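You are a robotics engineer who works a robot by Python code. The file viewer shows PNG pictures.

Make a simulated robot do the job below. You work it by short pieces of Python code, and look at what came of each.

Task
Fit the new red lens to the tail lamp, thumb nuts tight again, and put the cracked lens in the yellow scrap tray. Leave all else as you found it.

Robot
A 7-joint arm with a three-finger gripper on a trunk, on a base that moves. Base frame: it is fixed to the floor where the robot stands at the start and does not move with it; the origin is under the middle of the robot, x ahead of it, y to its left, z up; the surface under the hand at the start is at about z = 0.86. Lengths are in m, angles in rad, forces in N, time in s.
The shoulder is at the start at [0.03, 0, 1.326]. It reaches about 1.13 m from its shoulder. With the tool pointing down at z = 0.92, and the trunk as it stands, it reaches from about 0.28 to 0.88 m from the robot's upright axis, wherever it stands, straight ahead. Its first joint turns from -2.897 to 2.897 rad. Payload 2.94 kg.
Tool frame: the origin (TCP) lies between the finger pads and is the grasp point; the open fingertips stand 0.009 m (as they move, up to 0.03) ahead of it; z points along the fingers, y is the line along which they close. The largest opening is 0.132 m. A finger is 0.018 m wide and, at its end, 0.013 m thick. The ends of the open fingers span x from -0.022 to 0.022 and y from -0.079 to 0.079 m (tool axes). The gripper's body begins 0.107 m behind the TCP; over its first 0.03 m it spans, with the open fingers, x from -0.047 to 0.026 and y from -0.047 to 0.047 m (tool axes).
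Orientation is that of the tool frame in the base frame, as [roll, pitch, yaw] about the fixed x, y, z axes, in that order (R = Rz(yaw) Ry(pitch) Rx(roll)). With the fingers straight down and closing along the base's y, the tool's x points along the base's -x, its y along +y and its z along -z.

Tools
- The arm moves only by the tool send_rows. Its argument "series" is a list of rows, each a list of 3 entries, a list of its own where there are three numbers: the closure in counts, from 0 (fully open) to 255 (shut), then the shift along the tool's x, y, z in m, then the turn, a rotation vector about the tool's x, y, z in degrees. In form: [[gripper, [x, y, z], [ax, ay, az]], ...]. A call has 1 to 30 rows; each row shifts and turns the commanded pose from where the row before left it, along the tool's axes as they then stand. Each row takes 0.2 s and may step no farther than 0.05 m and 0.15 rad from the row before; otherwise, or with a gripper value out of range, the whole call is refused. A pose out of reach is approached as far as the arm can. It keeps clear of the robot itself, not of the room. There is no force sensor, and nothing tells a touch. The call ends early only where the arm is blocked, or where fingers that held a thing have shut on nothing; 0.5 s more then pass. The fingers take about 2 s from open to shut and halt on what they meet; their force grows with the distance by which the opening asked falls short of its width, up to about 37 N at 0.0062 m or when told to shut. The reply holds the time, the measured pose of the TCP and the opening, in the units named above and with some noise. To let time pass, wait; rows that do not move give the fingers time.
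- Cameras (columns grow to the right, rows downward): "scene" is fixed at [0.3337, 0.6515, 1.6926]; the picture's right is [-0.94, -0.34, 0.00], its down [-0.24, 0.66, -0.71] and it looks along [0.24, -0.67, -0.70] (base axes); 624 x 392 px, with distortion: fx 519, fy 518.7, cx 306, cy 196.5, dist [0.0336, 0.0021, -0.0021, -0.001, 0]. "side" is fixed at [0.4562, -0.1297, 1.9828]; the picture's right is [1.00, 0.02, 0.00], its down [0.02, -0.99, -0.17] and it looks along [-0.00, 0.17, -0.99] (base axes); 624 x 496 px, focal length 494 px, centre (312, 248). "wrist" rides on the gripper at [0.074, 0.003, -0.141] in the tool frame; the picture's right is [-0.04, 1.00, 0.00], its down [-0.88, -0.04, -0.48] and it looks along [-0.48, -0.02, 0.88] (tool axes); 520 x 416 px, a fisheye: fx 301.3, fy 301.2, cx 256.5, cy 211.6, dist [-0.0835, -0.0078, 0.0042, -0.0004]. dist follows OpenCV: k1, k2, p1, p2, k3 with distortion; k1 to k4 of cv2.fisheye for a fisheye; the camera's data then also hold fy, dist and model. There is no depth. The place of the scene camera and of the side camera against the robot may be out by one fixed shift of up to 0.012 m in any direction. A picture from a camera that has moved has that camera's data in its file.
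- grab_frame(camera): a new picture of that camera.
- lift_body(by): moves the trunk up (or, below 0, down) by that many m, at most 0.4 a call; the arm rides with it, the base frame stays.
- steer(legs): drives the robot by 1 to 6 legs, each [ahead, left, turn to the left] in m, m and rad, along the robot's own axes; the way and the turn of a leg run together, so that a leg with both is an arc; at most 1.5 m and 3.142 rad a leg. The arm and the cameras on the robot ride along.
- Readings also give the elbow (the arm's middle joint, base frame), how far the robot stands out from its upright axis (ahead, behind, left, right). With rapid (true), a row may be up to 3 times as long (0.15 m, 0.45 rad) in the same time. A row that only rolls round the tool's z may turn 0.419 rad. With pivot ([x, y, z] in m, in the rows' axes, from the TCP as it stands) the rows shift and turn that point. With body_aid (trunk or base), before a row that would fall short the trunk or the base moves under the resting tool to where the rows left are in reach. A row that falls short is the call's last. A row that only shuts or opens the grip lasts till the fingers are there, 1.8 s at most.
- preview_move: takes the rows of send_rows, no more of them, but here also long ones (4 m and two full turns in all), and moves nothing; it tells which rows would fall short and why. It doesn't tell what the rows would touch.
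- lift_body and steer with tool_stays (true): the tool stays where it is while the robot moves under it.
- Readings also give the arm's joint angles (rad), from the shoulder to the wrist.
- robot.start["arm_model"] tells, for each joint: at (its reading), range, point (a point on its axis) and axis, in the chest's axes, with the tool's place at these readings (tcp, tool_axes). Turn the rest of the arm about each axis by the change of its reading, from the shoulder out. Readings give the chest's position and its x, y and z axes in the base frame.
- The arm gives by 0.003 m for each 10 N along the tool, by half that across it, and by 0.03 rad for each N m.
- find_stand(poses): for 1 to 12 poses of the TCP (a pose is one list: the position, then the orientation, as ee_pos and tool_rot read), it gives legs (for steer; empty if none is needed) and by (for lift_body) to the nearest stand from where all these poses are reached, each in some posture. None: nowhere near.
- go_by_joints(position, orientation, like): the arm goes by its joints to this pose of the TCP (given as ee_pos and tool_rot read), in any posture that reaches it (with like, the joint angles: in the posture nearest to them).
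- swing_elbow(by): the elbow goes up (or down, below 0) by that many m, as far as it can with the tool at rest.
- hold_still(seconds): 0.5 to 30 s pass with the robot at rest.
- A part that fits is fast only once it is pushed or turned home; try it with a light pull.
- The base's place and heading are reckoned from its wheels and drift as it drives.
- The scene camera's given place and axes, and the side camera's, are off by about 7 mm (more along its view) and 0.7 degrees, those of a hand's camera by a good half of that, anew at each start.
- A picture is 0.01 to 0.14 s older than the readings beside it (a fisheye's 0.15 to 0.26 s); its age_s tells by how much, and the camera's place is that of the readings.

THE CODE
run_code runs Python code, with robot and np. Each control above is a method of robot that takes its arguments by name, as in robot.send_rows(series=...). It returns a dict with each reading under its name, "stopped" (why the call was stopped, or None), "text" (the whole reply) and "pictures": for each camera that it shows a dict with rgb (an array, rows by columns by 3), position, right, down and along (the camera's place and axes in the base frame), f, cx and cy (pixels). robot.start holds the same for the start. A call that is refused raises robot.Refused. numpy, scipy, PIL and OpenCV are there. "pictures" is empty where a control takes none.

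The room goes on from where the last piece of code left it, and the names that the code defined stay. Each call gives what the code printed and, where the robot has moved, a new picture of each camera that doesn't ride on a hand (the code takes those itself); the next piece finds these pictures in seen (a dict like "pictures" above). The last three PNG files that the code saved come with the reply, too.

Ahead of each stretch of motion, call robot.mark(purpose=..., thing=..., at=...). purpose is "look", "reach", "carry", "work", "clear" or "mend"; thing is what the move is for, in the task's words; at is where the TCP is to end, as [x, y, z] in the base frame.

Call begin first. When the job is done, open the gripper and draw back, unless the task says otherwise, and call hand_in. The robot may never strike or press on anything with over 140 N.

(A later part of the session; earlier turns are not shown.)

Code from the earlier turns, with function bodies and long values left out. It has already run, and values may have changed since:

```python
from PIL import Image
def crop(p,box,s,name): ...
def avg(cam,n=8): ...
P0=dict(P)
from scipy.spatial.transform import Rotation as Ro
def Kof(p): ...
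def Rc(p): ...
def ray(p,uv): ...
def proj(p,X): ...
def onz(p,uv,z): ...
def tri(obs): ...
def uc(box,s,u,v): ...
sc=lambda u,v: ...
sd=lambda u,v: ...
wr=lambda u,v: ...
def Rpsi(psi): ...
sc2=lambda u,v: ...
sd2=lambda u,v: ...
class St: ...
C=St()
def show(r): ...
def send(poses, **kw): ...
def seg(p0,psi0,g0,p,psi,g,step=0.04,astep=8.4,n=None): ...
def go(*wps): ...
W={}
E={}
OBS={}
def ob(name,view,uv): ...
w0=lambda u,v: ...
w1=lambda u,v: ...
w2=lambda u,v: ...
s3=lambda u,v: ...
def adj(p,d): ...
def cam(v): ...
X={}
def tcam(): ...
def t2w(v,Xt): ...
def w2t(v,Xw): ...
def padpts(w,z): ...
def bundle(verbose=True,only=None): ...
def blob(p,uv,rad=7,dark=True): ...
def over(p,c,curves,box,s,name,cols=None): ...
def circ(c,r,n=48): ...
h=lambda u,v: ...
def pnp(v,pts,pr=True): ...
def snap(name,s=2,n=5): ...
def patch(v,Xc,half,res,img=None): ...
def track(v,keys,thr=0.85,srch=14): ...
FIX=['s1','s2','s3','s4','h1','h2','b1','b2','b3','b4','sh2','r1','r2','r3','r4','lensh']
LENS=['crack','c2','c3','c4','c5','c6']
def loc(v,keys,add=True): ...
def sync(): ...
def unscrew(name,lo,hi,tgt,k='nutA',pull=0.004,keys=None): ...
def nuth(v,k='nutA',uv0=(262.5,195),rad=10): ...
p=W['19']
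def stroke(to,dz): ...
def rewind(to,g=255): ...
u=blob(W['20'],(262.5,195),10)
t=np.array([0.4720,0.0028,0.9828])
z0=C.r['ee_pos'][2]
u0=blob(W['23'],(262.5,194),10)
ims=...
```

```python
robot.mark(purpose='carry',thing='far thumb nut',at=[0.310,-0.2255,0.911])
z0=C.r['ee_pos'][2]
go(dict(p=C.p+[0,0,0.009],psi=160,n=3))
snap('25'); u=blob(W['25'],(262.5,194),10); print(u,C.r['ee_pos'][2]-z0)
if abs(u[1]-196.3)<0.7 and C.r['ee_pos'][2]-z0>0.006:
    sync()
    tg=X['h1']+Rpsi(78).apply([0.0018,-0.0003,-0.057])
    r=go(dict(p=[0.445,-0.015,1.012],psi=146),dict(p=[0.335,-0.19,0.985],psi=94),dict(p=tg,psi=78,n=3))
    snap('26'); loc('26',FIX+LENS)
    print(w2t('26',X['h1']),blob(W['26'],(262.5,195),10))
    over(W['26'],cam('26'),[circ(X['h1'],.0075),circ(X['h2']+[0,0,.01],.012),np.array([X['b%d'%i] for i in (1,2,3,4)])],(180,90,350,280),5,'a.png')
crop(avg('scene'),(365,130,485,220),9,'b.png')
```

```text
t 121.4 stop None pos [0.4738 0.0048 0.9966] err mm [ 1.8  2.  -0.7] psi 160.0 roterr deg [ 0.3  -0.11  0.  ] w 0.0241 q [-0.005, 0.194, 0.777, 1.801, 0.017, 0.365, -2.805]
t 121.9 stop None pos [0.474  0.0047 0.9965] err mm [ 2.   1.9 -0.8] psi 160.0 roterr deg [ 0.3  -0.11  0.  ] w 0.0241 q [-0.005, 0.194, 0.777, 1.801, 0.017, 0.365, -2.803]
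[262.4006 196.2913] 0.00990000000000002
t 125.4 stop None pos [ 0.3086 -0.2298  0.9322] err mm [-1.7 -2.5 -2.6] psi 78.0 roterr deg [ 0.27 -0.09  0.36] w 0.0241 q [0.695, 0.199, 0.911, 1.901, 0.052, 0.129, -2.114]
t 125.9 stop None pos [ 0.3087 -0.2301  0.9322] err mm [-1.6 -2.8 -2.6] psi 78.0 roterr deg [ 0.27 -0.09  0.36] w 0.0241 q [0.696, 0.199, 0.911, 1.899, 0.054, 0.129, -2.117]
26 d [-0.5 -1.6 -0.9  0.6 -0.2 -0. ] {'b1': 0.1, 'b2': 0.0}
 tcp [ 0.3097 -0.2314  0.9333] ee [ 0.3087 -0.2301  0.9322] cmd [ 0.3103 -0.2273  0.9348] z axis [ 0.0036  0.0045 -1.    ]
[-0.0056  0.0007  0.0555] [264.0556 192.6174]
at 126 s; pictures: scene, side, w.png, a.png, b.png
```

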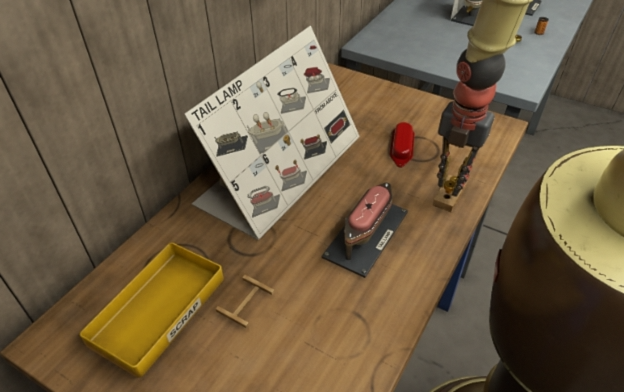

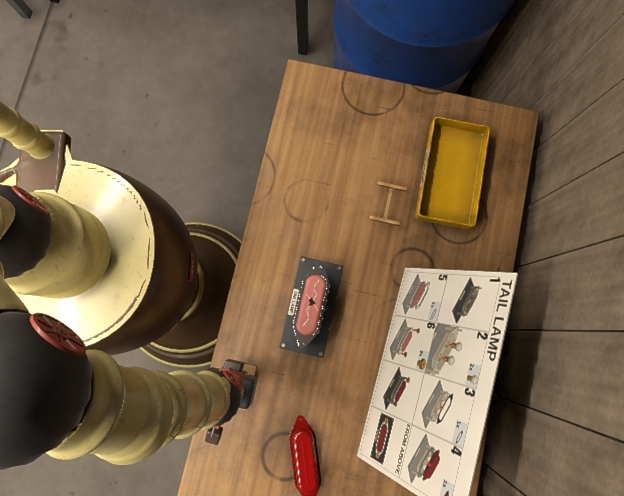

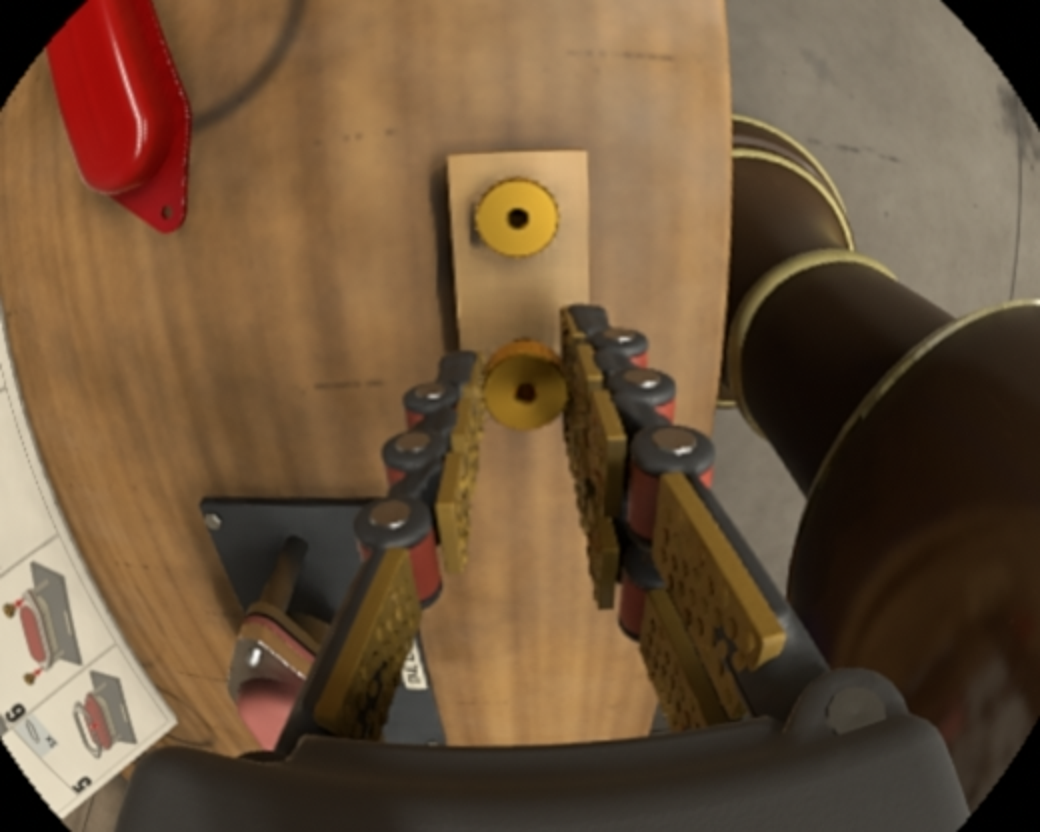

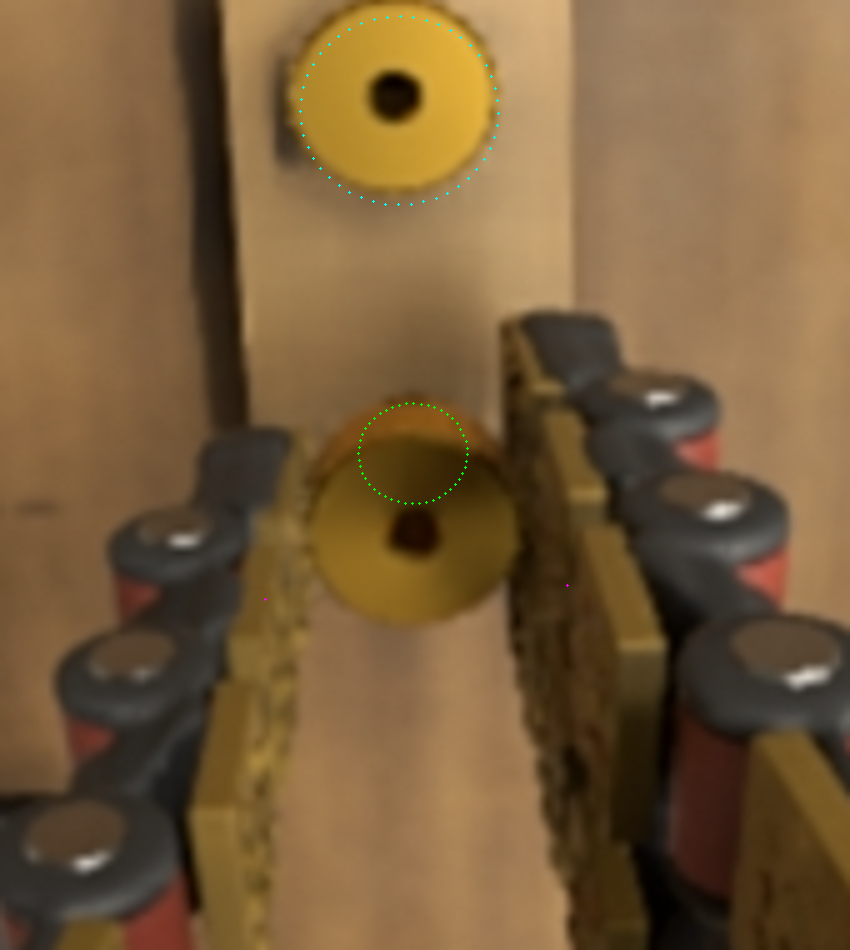

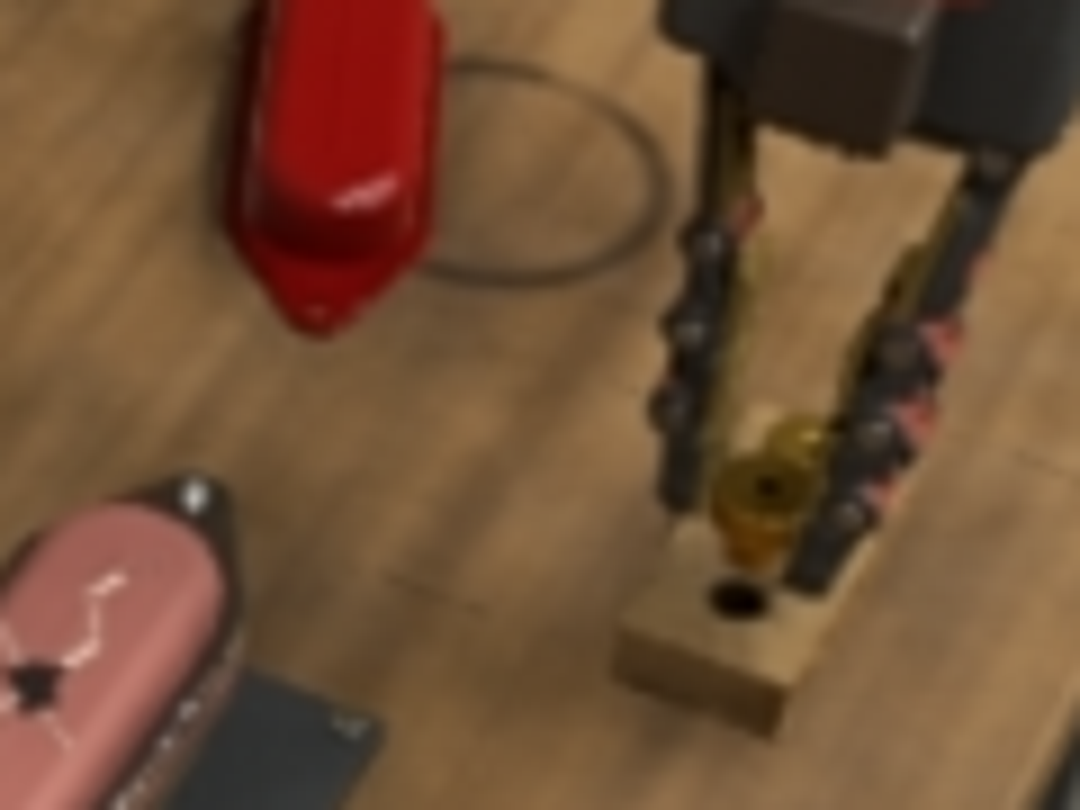

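```python
ob('lensh','26',h(167.5,212)); ob('s4','26',h(212.5,521))
t=C.p+Rpsi(C.psi).apply([-0.0035,0.0003,0])
go(dict(p=t-[0,0,0.004],n=2),dict(p=t-[0,0,0.0225],n=4))
snap('27'); loc('27',FIX+LENS); print(w2t('27',X['h1']))
crop(avg('scene'),(365,130,485,220),9,'b.png')
```

```text
t 127.6 stop None pos [ 0.3115 -0.2252  0.9114] err mm [ 0.7 -1.3 -0.9] psi 78.0 roterr deg [ 0.27 -0.09  0.36] w 0.0241 q [0.684, 0.244, 0.939, 1.862, 0.068, 0.094, -2.119]
t 128.1 stop None pos [ 0.3115 -0.2252  0.9116] err mm [ 0.7 -1.3 -0.7] psi 78.0 roterr deg [ 0.27 -0.09  0.36] w 0.0241 q [0.684, 0.244, 0.939, 1.862, 0.07, 0.096, -2.121]
27 d [-1.2 -1.4 -1.7 -1.   0.4 -1.8] {'s4': 0.6, 'b1': 0.4, 'b2': 0.1, 'lensh': 0.4}
 tcp [ 0.3114 -0.2276  0.9125] ee [ 0.3115 -0.2252  0.9116] cmd [ 0.3108 -0.2239  0.9123] z axis [ 0.0031  0.0064 -1.    ]
[-0.0016  0.0014  0.0347]
at 128 s; pictures: scene, side, w.png, b.png
```

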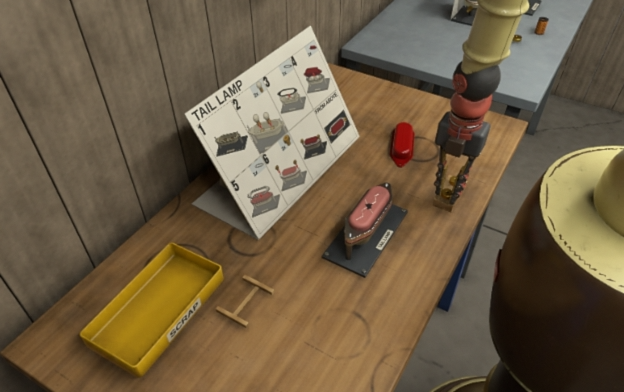

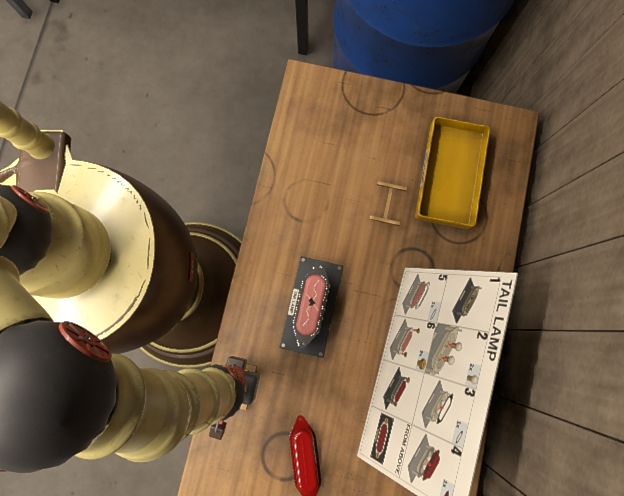

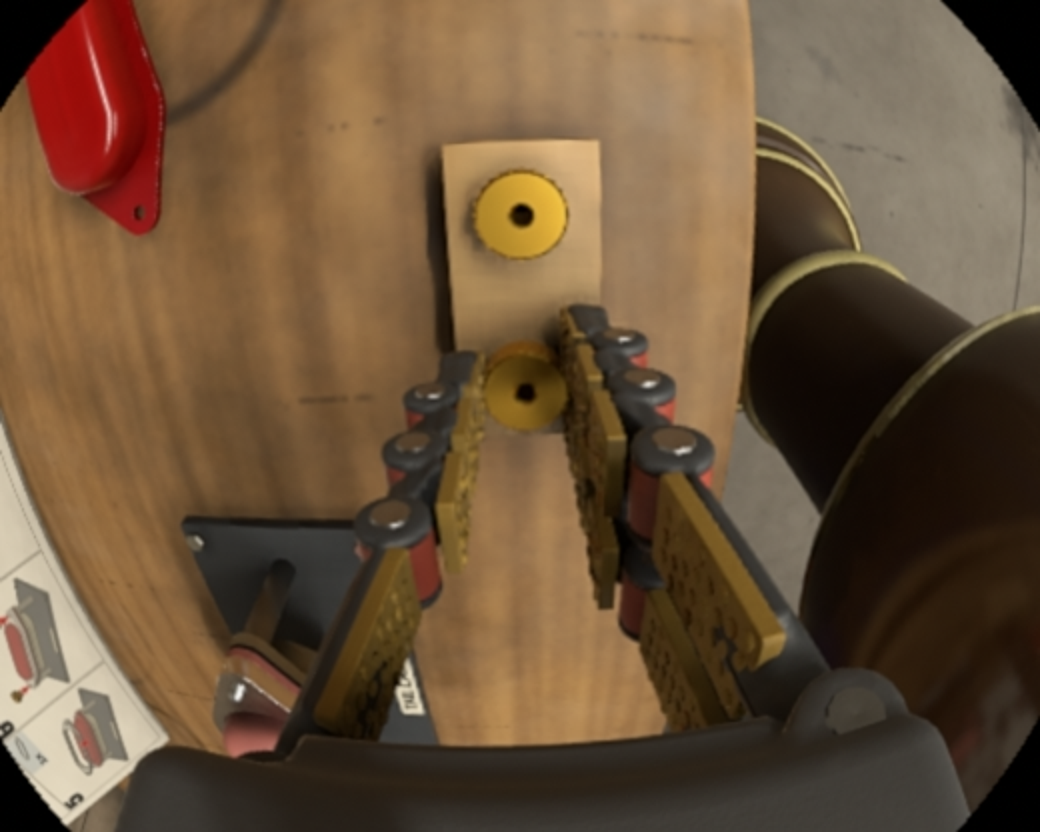

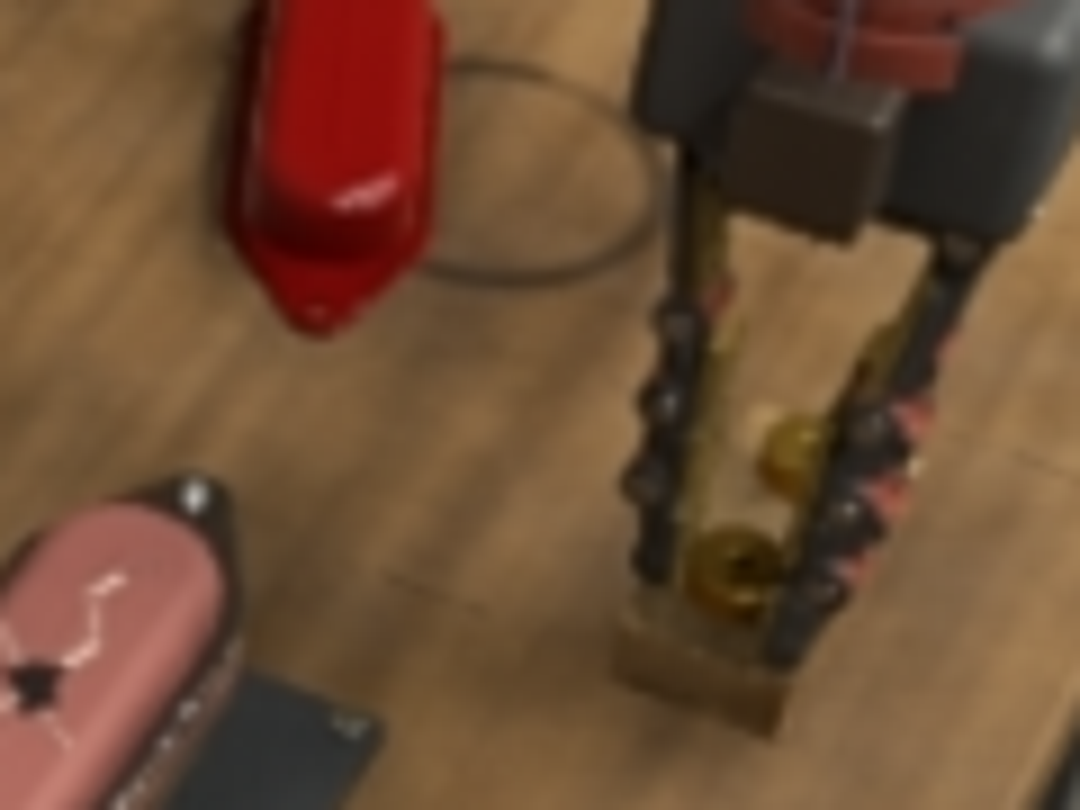

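```python
from scipy.spatial import ConvexHull
LM=(X['nutA']+X['nutB'])/2; d=X['nutB']-X['nutA']; LH=np.degrees(np.arctan2(d[1],d[0])); print(LM,LH,np.linalg.norm(d))
def outline(R,L,re=None,Le=0.082,step=0.002):
    cs=[circ([s*L,0,0],R,120) for s in(-1,1)]
    if re: cs+=[circ([s*Le,0,0],re,60) for s in(-1,1)]
    q=np.vstack(cs)[:,:2]; q=q[ConvexHull(q).vertices]; q=np.vstack([q,q[:1]])
    s=np.r_[0,np.cumsum(np.linalg.norm(np.diff(q,axis=0),axis=1))]; t=np.arange(0,s[-1],step)
    return np.c_[np.interp(t,s,q[:,0]),np.interp(t,s,q[:,1]),0*t]
def place(q,c,hd,z): return Ro.from_euler('z',hd,degrees=True).apply(q)+[c[0],c[1],z]
O=outline(.031,.041,.009); I=outline(.0235,.041)
def lampc(zs=(.934,.928,.925)): return [place(O,LM,LH,z) for z in zs]+[place(I,LM,LH,zs[0])]+[np.vstack([circ([*X[k][:2],z],.0025,12) for k in('nutA','nutB') for z in (zs[0],zs[0]+.006)])]
over(W['17'],cam('17'),lampc(),(400,240,520,345),9,'a.png')
over(W['21'],cam('21'),lampc(),(290,100,490,220),7,'b.png')
over(W['14'],cam('14'),lampc(),(230,40,490,200),5,'c.png')
```

```text
[ 0.4546 -0.0777  0.9579] 77.83156928238249 0.1638589389185692
at 128 s; pictures: a.png, b.png, c.png
```

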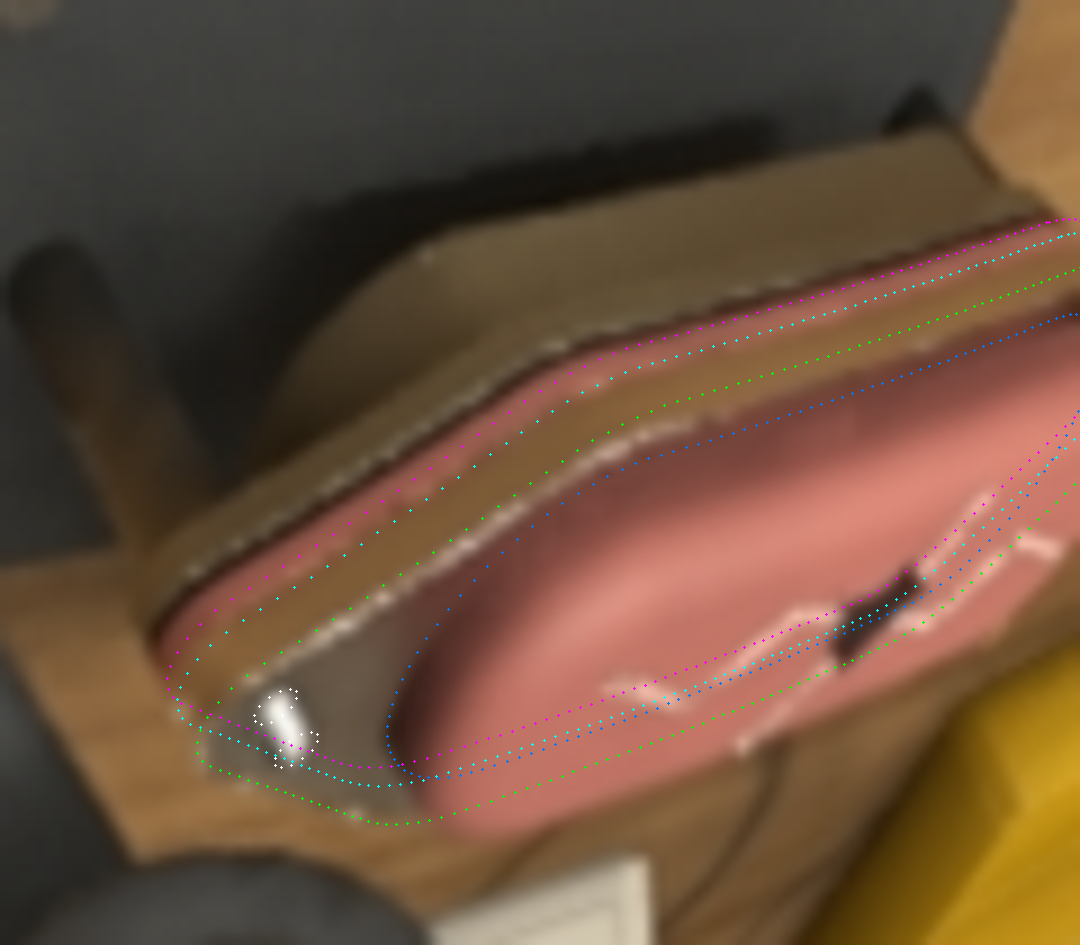

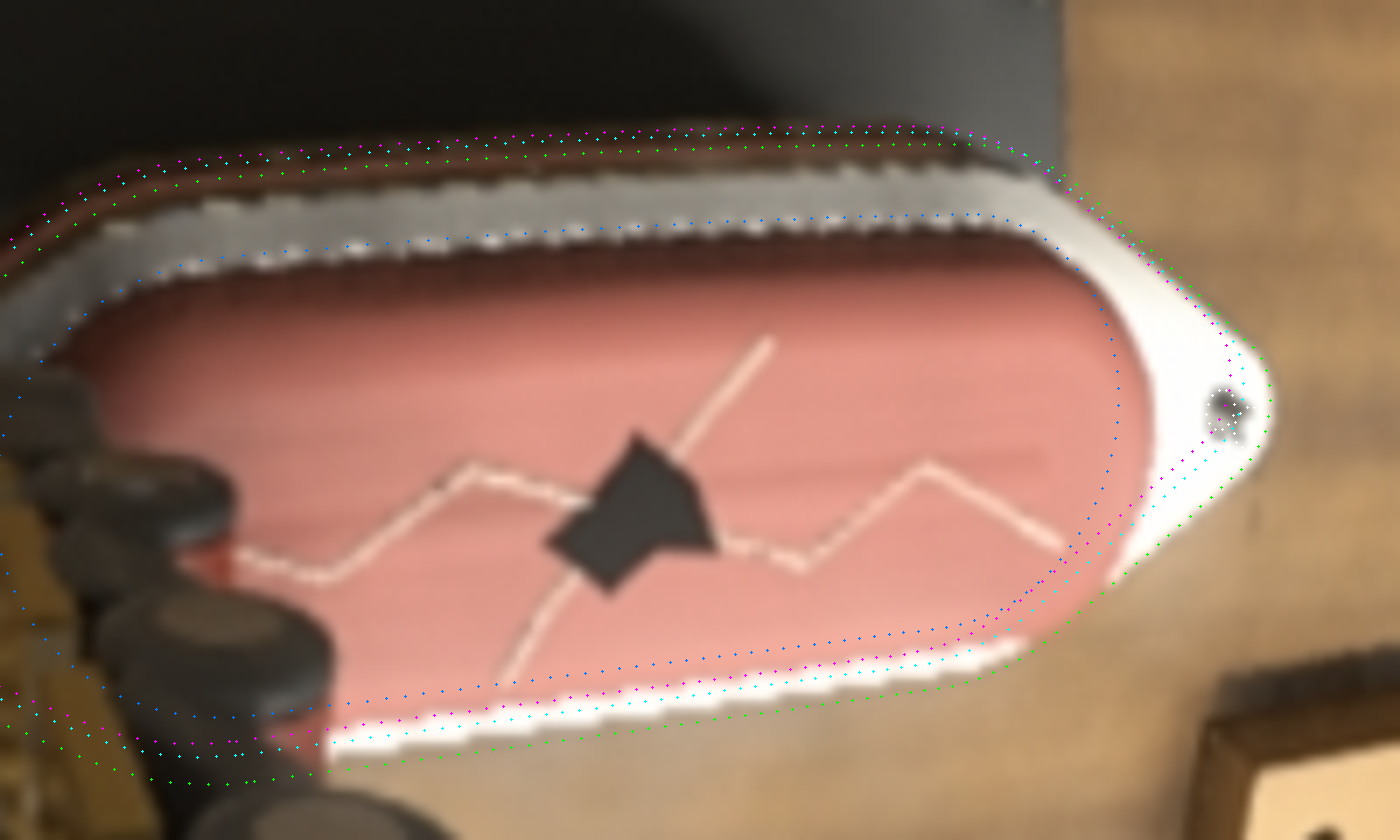

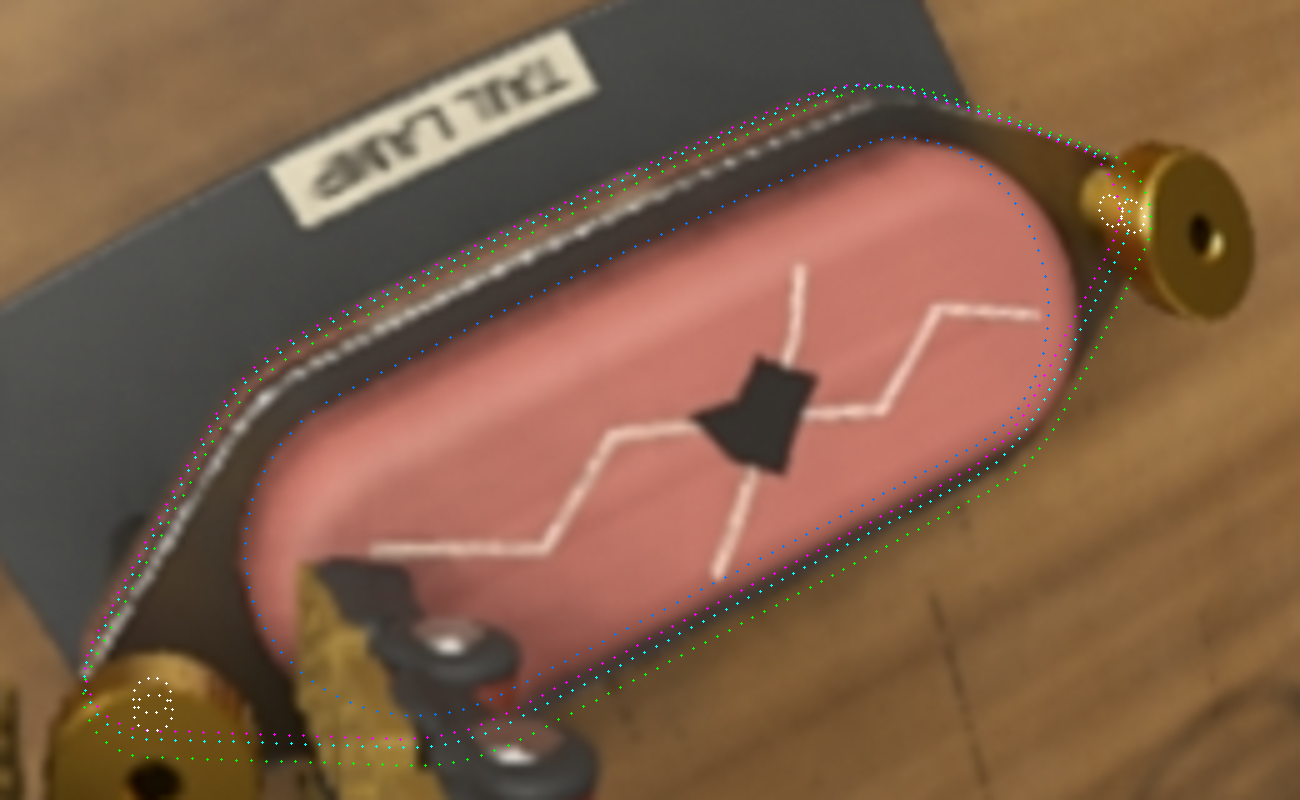

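```python
def cnt(w): return 255*(1-w/0.132)
robot.mark(purpose='clear',thing='far thumb nut',at=[0.311,-0.225,0.94])
go(dict(g=190,n=1),dict(p=C.p+[0,0,0.028],n=1)); sync()
robot.mark(purpose='reach',thing='chrome bezel of the tail lamp',at=[LM[0],LM[1],0.9575])
go(dict(p=[0.35,-0.18,0.995],g=160),dict(p=[0.44,-0.095,1.003],g=cnt(.072)),dict(p=[LM[0],LM[1],0.985],psi=LH,n=2))
snap('28'); loc('28',FIX+LENS+['c1'])
O=outline(.0285,.0415,.0095); I=outline(.0225,.0415)
over(W['28'],cam('28'),lampc((.9335,.9265)),(180,70,345,300),5,'a.png')
for k in('nutA','nutB'): print(w2t('28',[*X[k][:2],.9335]))
crop(avg('scene'),(325,130,485,270),7,'b.png')
```

```text
t 130.0 stop None pos [ 0.3094 -0.2248  0.9396] err mm [-1.4 -0.9 -0.7] psi 78.0 roterr deg [ 0.27 -0.09  0.24] w 0.0337 q [0.684, 0.182, 0.908, 1.915, 0.047, 0.136, -2.096]
t 133.0 stop None pos [ 0.4548 -0.0791  0.9864] err mm [ 0.2 -1.4  1.4] psi 77.8 roterr deg [ 0.04 -0.1   0.3 ] w 0.0713 q [0.185, 0.199, 0.784, 1.831, 0.005, 0.325, -1.555]
t 133.5 stop None pos [ 0.4548 -0.079   0.9864] err mm [ 0.2 -1.3  1.4] psi 77.8 roterr deg [ 0.04 -0.1   0.3 ] w 0.0713 q [0.185, 0.199, 0.784, 1.831, 0.003, 0.325, -1.553]
28 d [-1.2  0.7  0.3  3.8  3.6 -1.9] {'s1': 0.4, 's3': 1.0, 's4': 0.6, 'r2': 0.5, 'r3': 0.2, 'r4': 0.2, 'crack': 0.3, 'c2': 0.1, 'c3': 0.5, 'c5': 0.5, 'c6': 0.4}
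 tcp [ 0.4545 -0.0782  0.986 ] ee [ 0.4548 -0.079   0.9864] cmd [ 0.4546 -0.0777  0.985 ] z axis [-0.0011 -0.0033 -1.    ]
[0.0812 0.0007 0.0528]
[-0.0827 -0.0008  0.0522]
at 134 s; pictures: scene, side, w.png, a.png, b.png
```

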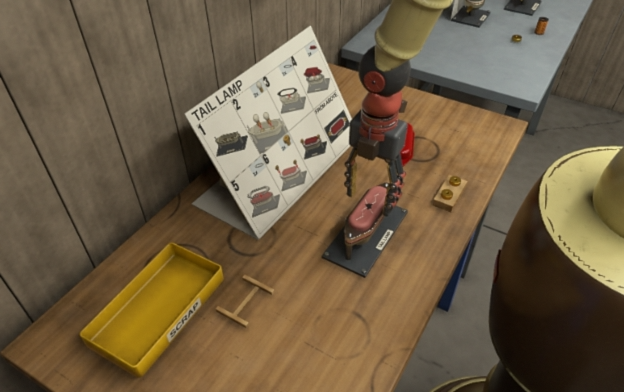

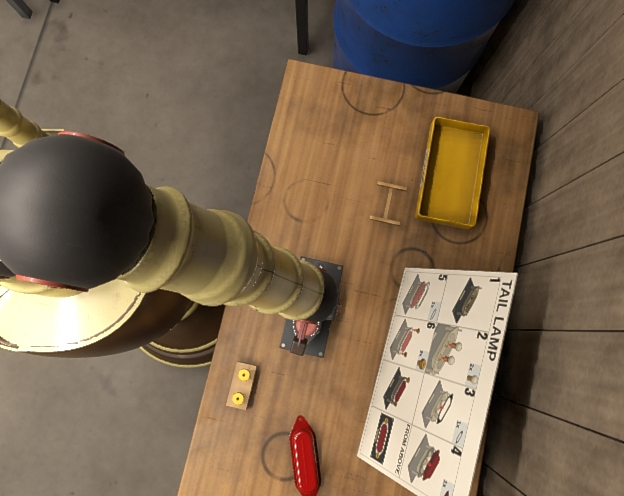

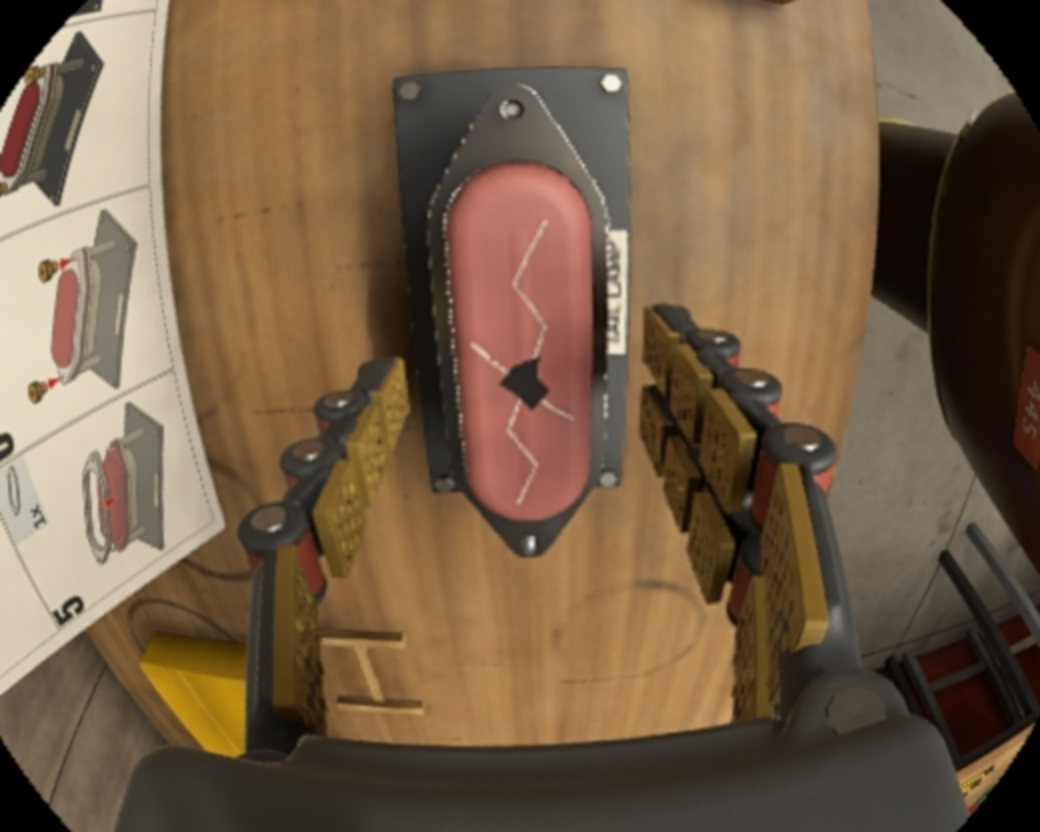

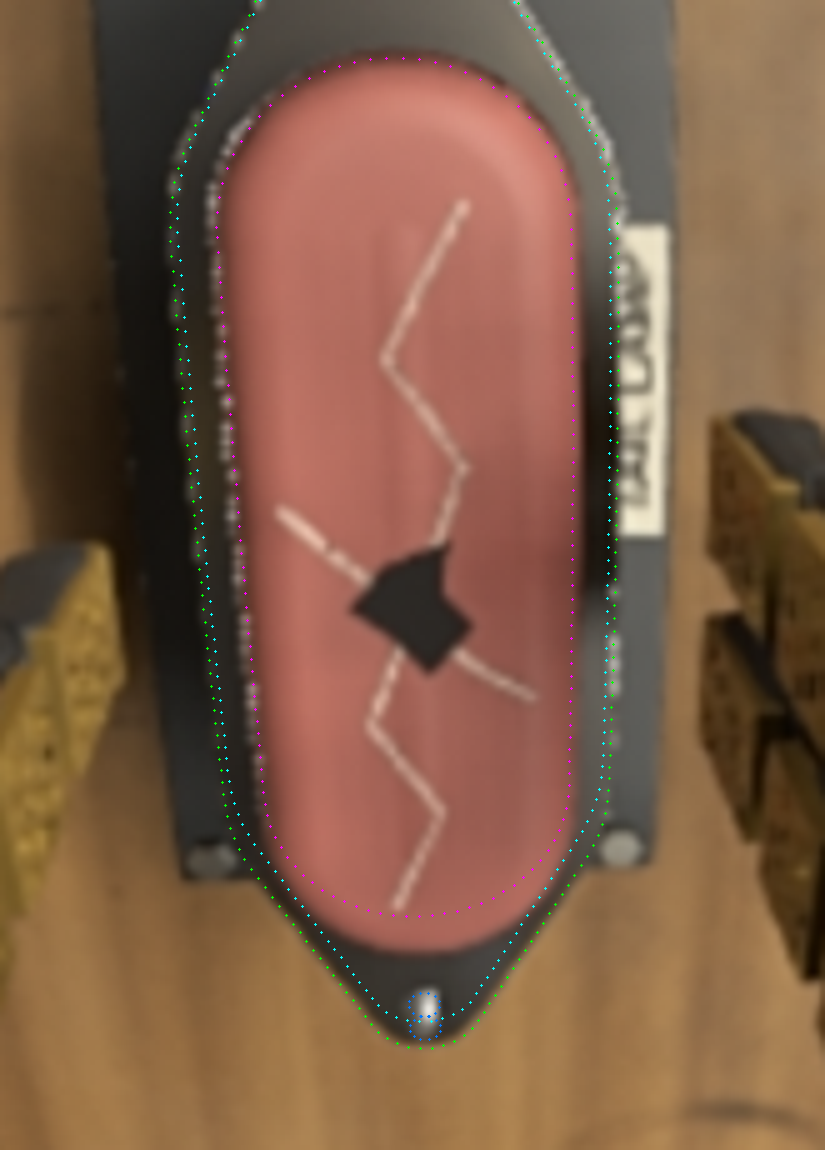

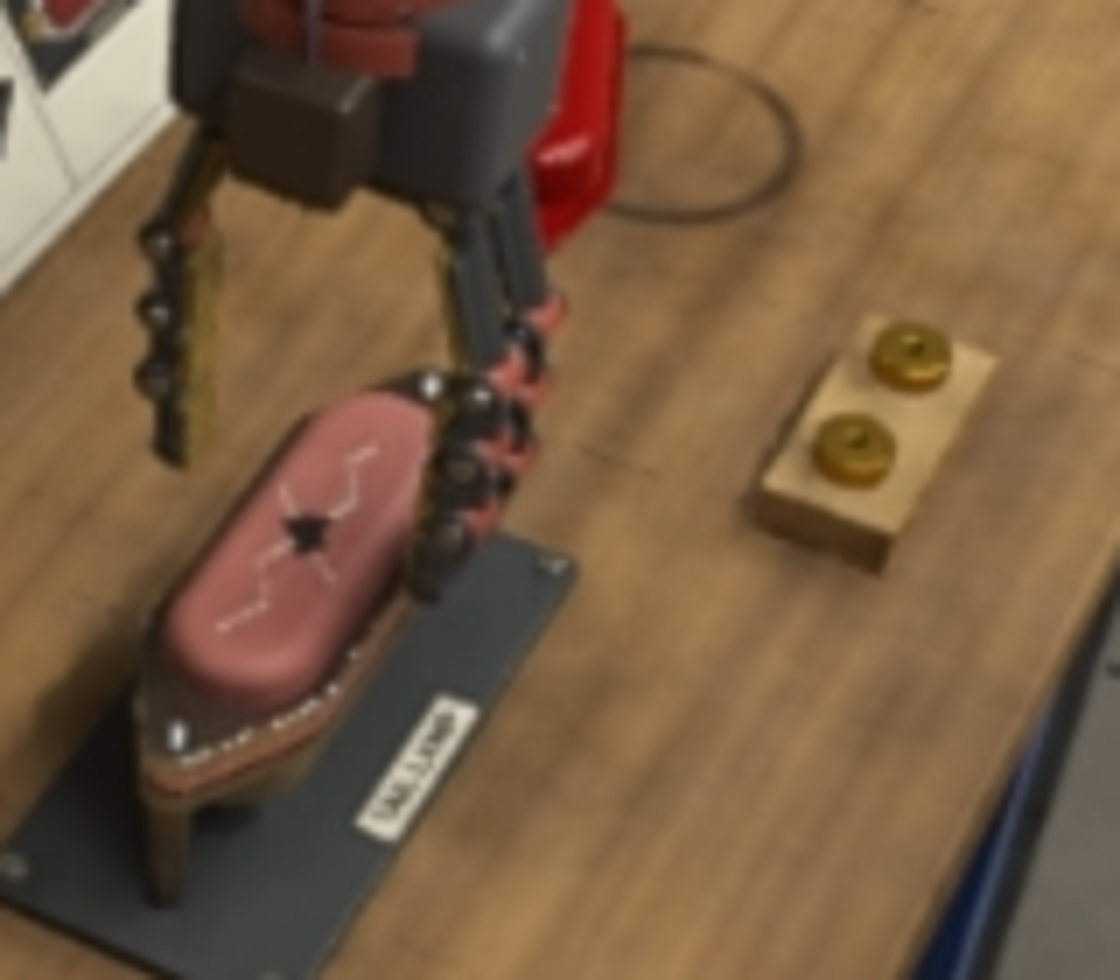

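```python
ob('s2','28',uc((180,70),5,620,848)); ob('c1','28',uc((180,70),5,465,202)); ob('c4','28',uc((180,70),5,535,698)); ob('r1','28',h(323,640)); OBS['r1'].pop('28')
t=C.p+Rpsi(C.psi).apply([-0.0007,0.0001,0.0283])
go(dict(p=t,psi=C.psi-0.5,g=cnt(.065),n=4))
snap('29'); loc('29',FIX+LENS+['c1'])
for k in('nutA','nutB'): print(w2t('29',[*X[k][:2],.9335]))
over(W['29'],cam('29'),lampc((.9335,.9265)),(170,20,355,320),4,'a.png')
crop(W['29'],(230,25,285,80),16,'b.png')
```

```text
t 134.8 stop None pos [ 0.4547 -0.0768  0.9564] err mm [ 0.   0.2 -0.3] psi 77.3 roterr deg [ 0.27 -0.1   0.05] w 0.0656 q [0.183, 0.257, 0.812, 1.796, 0.01, 0.271, -1.541]
t 135.3 stop None pos [ 0.4552 -0.0771  0.9565] err mm [ 0.5 -0.1 -0.2] psi 77.3 roterr deg [ 0.27 -0.1   0.11] w 0.0656 q [0.183, 0.258, 0.812, 1.794, 0.01, 0.272, -1.541]
29 d [-2.4  0.  -1.4  1.6  8.6 -1.5] {'s1': 0.4, 's4': 1.0, 'r2': 0.7, 'r3': 0.2, 'crack': 0.2, 'c2': 0.3, 'c3': 1.4, 'c4': 0.7, 'c5': 0.5, 'c6': 0.2, 'c1': 0.1}
 tcp [ 0.4547 -0.0777  0.9566] ee [ 0.4552 -0.0771  0.9565] cmd [ 0.4547 -0.077   0.9567] z axis [-0.0045  0.001  -1.    ]
[ 0.0819 -0.0004  0.0231]
[-0.0819  0.0004  0.0231]
at 135 s; pictures: scene, side, w.png, a.png, b.png
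```

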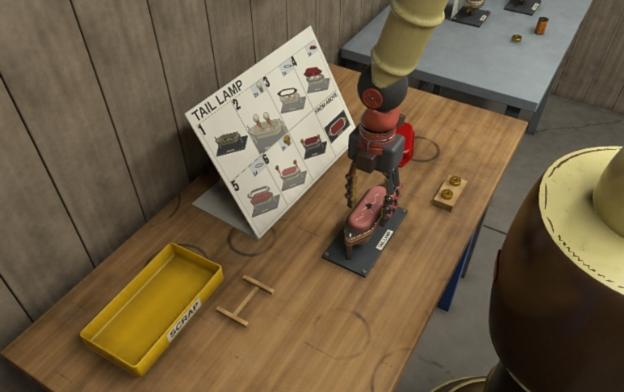

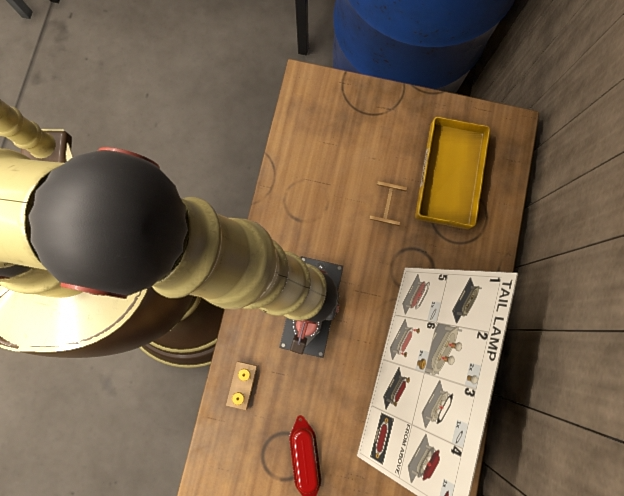

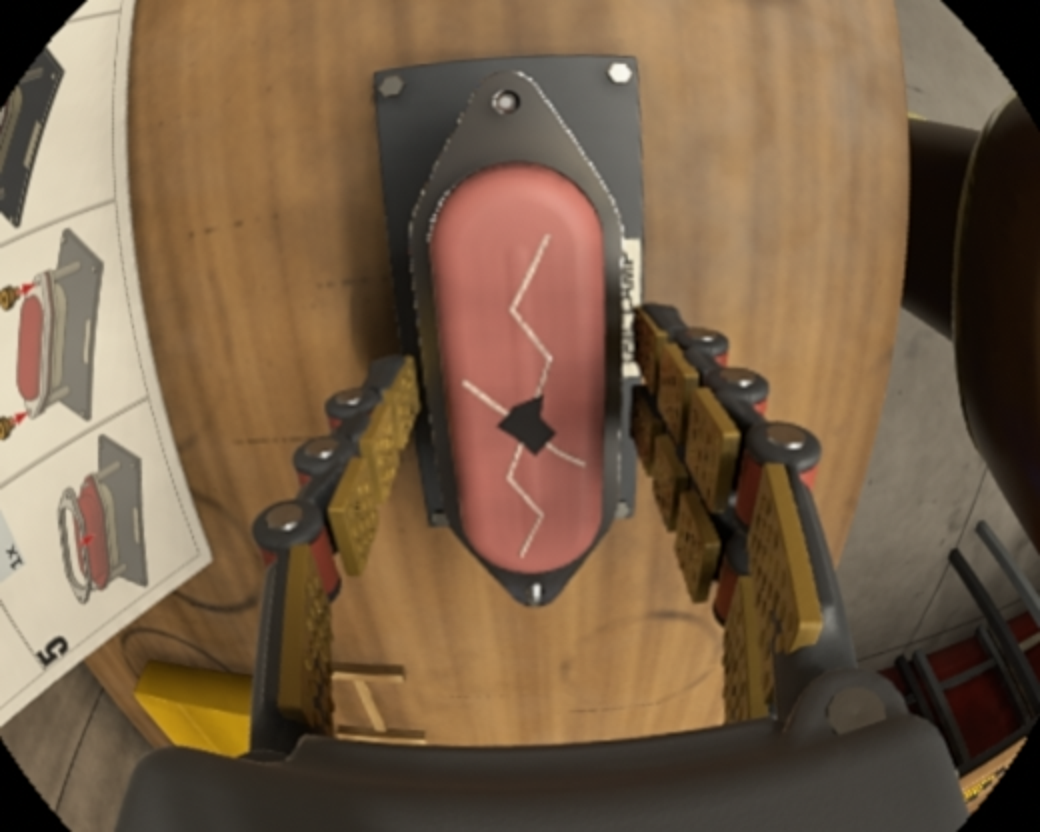

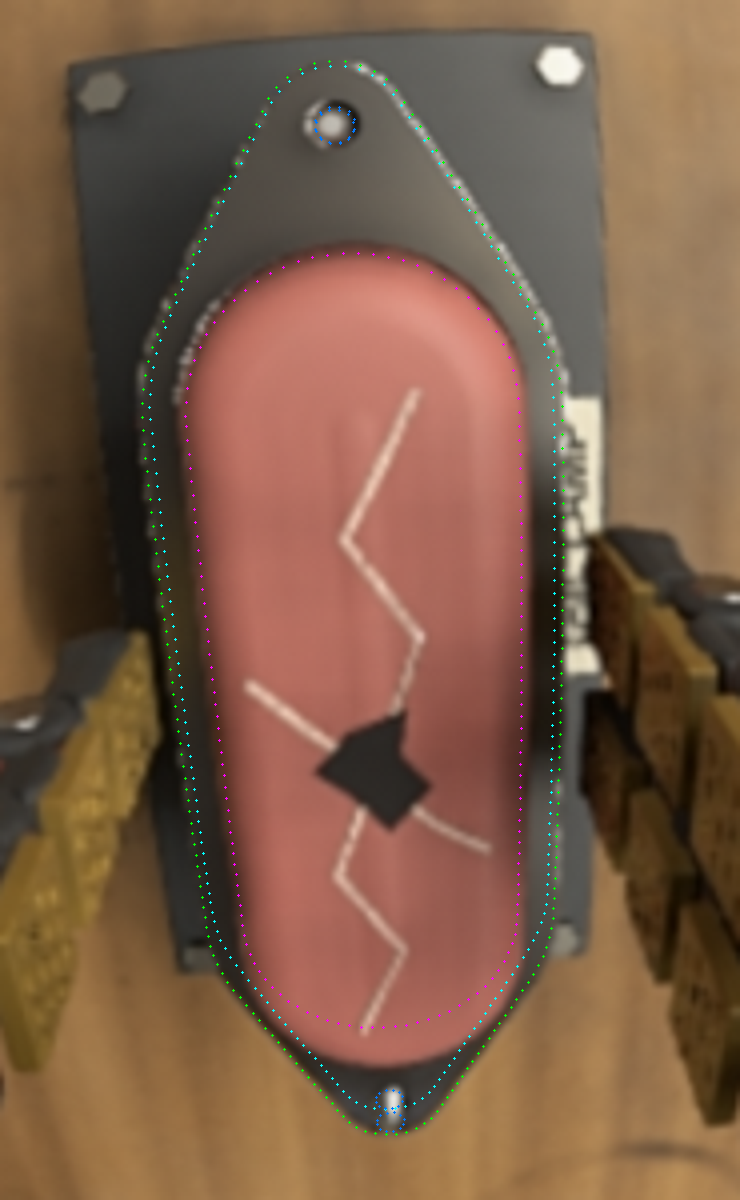

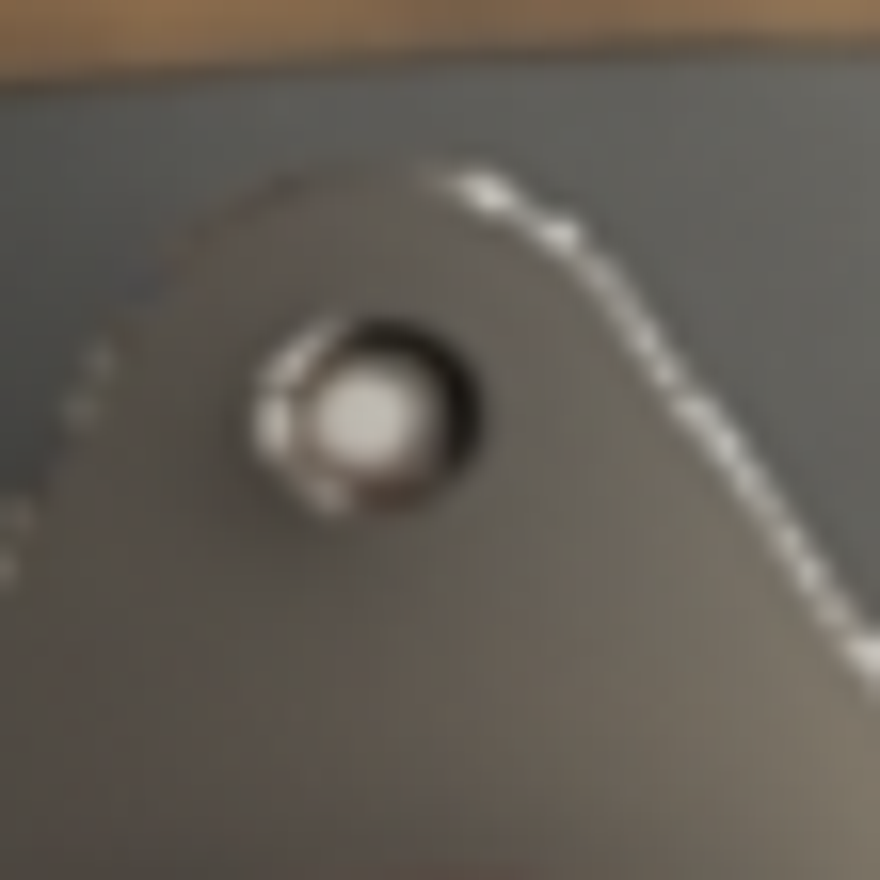

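```python
go(dict(p=C.p+[0,0,0.001],psi=C.psi+0.25,n=1),dict(g=cnt(.050),n=1))
snap('30'); loc('30',FIX+LENS+['c1'])
for k in('nutA','nutB'): print(w2t('30',[*X[k][:2],.9335]))
robot.mark(purpose='carry',thing='chrome bezel of the tail lamp',at=[0.628,0.160,0.895])
go(dict(p=C.p+[0,0,0.008],n=4))
snap('31'); loc('31',FIX+LENS+['c1'],add=False)
crop(avg('scene'),(325,160,425,270),10,'b.png')
```

```text
t 136.9 stop None pos [ 0.4553 -0.077   0.9578] err mm [ 0.6 -0.   0.1] psi 77.6 roterr deg [ 0.16 -0.07  0.2 ] w 0.0572 q [0.183, 0.255, 0.81, 1.796, 0.007, 0.278, -1.548]
t 137.4 stop None pos [ 0.4554 -0.077   0.9577] err mm [ 0.7 -0.   0. ] psi 77.6 roterr deg [ 0.16 -0.07  0.2 ] w 0.0572 q [0.183, 0.255, 0.81, 1.796, 0.007, 0.278, -1.548]
30 d [-1.2  0.4  0.3  3.6  4.8 -2.7] {'s1': 0.4, 's2': 1.1, 's4': 0.8, 'r2': 0.1, 'r3': 0.1, 'crack': 0.6, 'c2': 0.2, 'c3': 0.9, 'c4': 0.9, 'c5': 0.5, 'c6': 0.1, 'c1': 0.0}
 tcp [ 0.4548 -0.0777  0.9581] ee [ 0.4554 -0.077   0.9577] cmd [ 0.4547 -0.077   0.9577] z axis [-0.0037 -0.0015 -1.    ]
[0.082  0.0004 0.0248]
[-0.0819 -0.0002  0.0244]
t 138.7 stop None pos [ 0.455  -0.077   0.9659] err mm [ 0.3 -0.   0.2] psi 77.6 roterr deg [ 0.05 -0.05  0.15] w 0.0572 q [0.183, 0.239, 0.801, 1.805, 0.007, 0.293, -1.546]
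t 139.2 stop None pos [ 0.455  -0.0771  0.9658] err mm [ 0.3 -0.1  0.1] psi 77.6 roterr deg [ 0.05 -0.05  0.15] w 0.0572 q [0.183, 0.241, 0.801, 1.805, 0.005, 0.293, -1.545]
31 d [-0.8 -0.7  0.5  3.2  3.9 -1.8] {'s1': 0.3, 's2': 0.7, 's4': 0.5, 'r2': 0.4, 'r3': 0.2, 'crack': 0.4, 'c2': 0.7, 'c3': 4.2, 'c4': 0.6, 'c5': 0.4, 'c6': 0.8, 'c1': 0.2}
 tcp [ 0.4555 -0.0777  0.9657] ee [ 0.455  -0.0771  0.9658] cmd [ 0.4547 -0.077   0.9657] z axis [-0.0034 -0.0017 -1.    ]
at 139 s; pictures: scene, side, w.png, b.png
```

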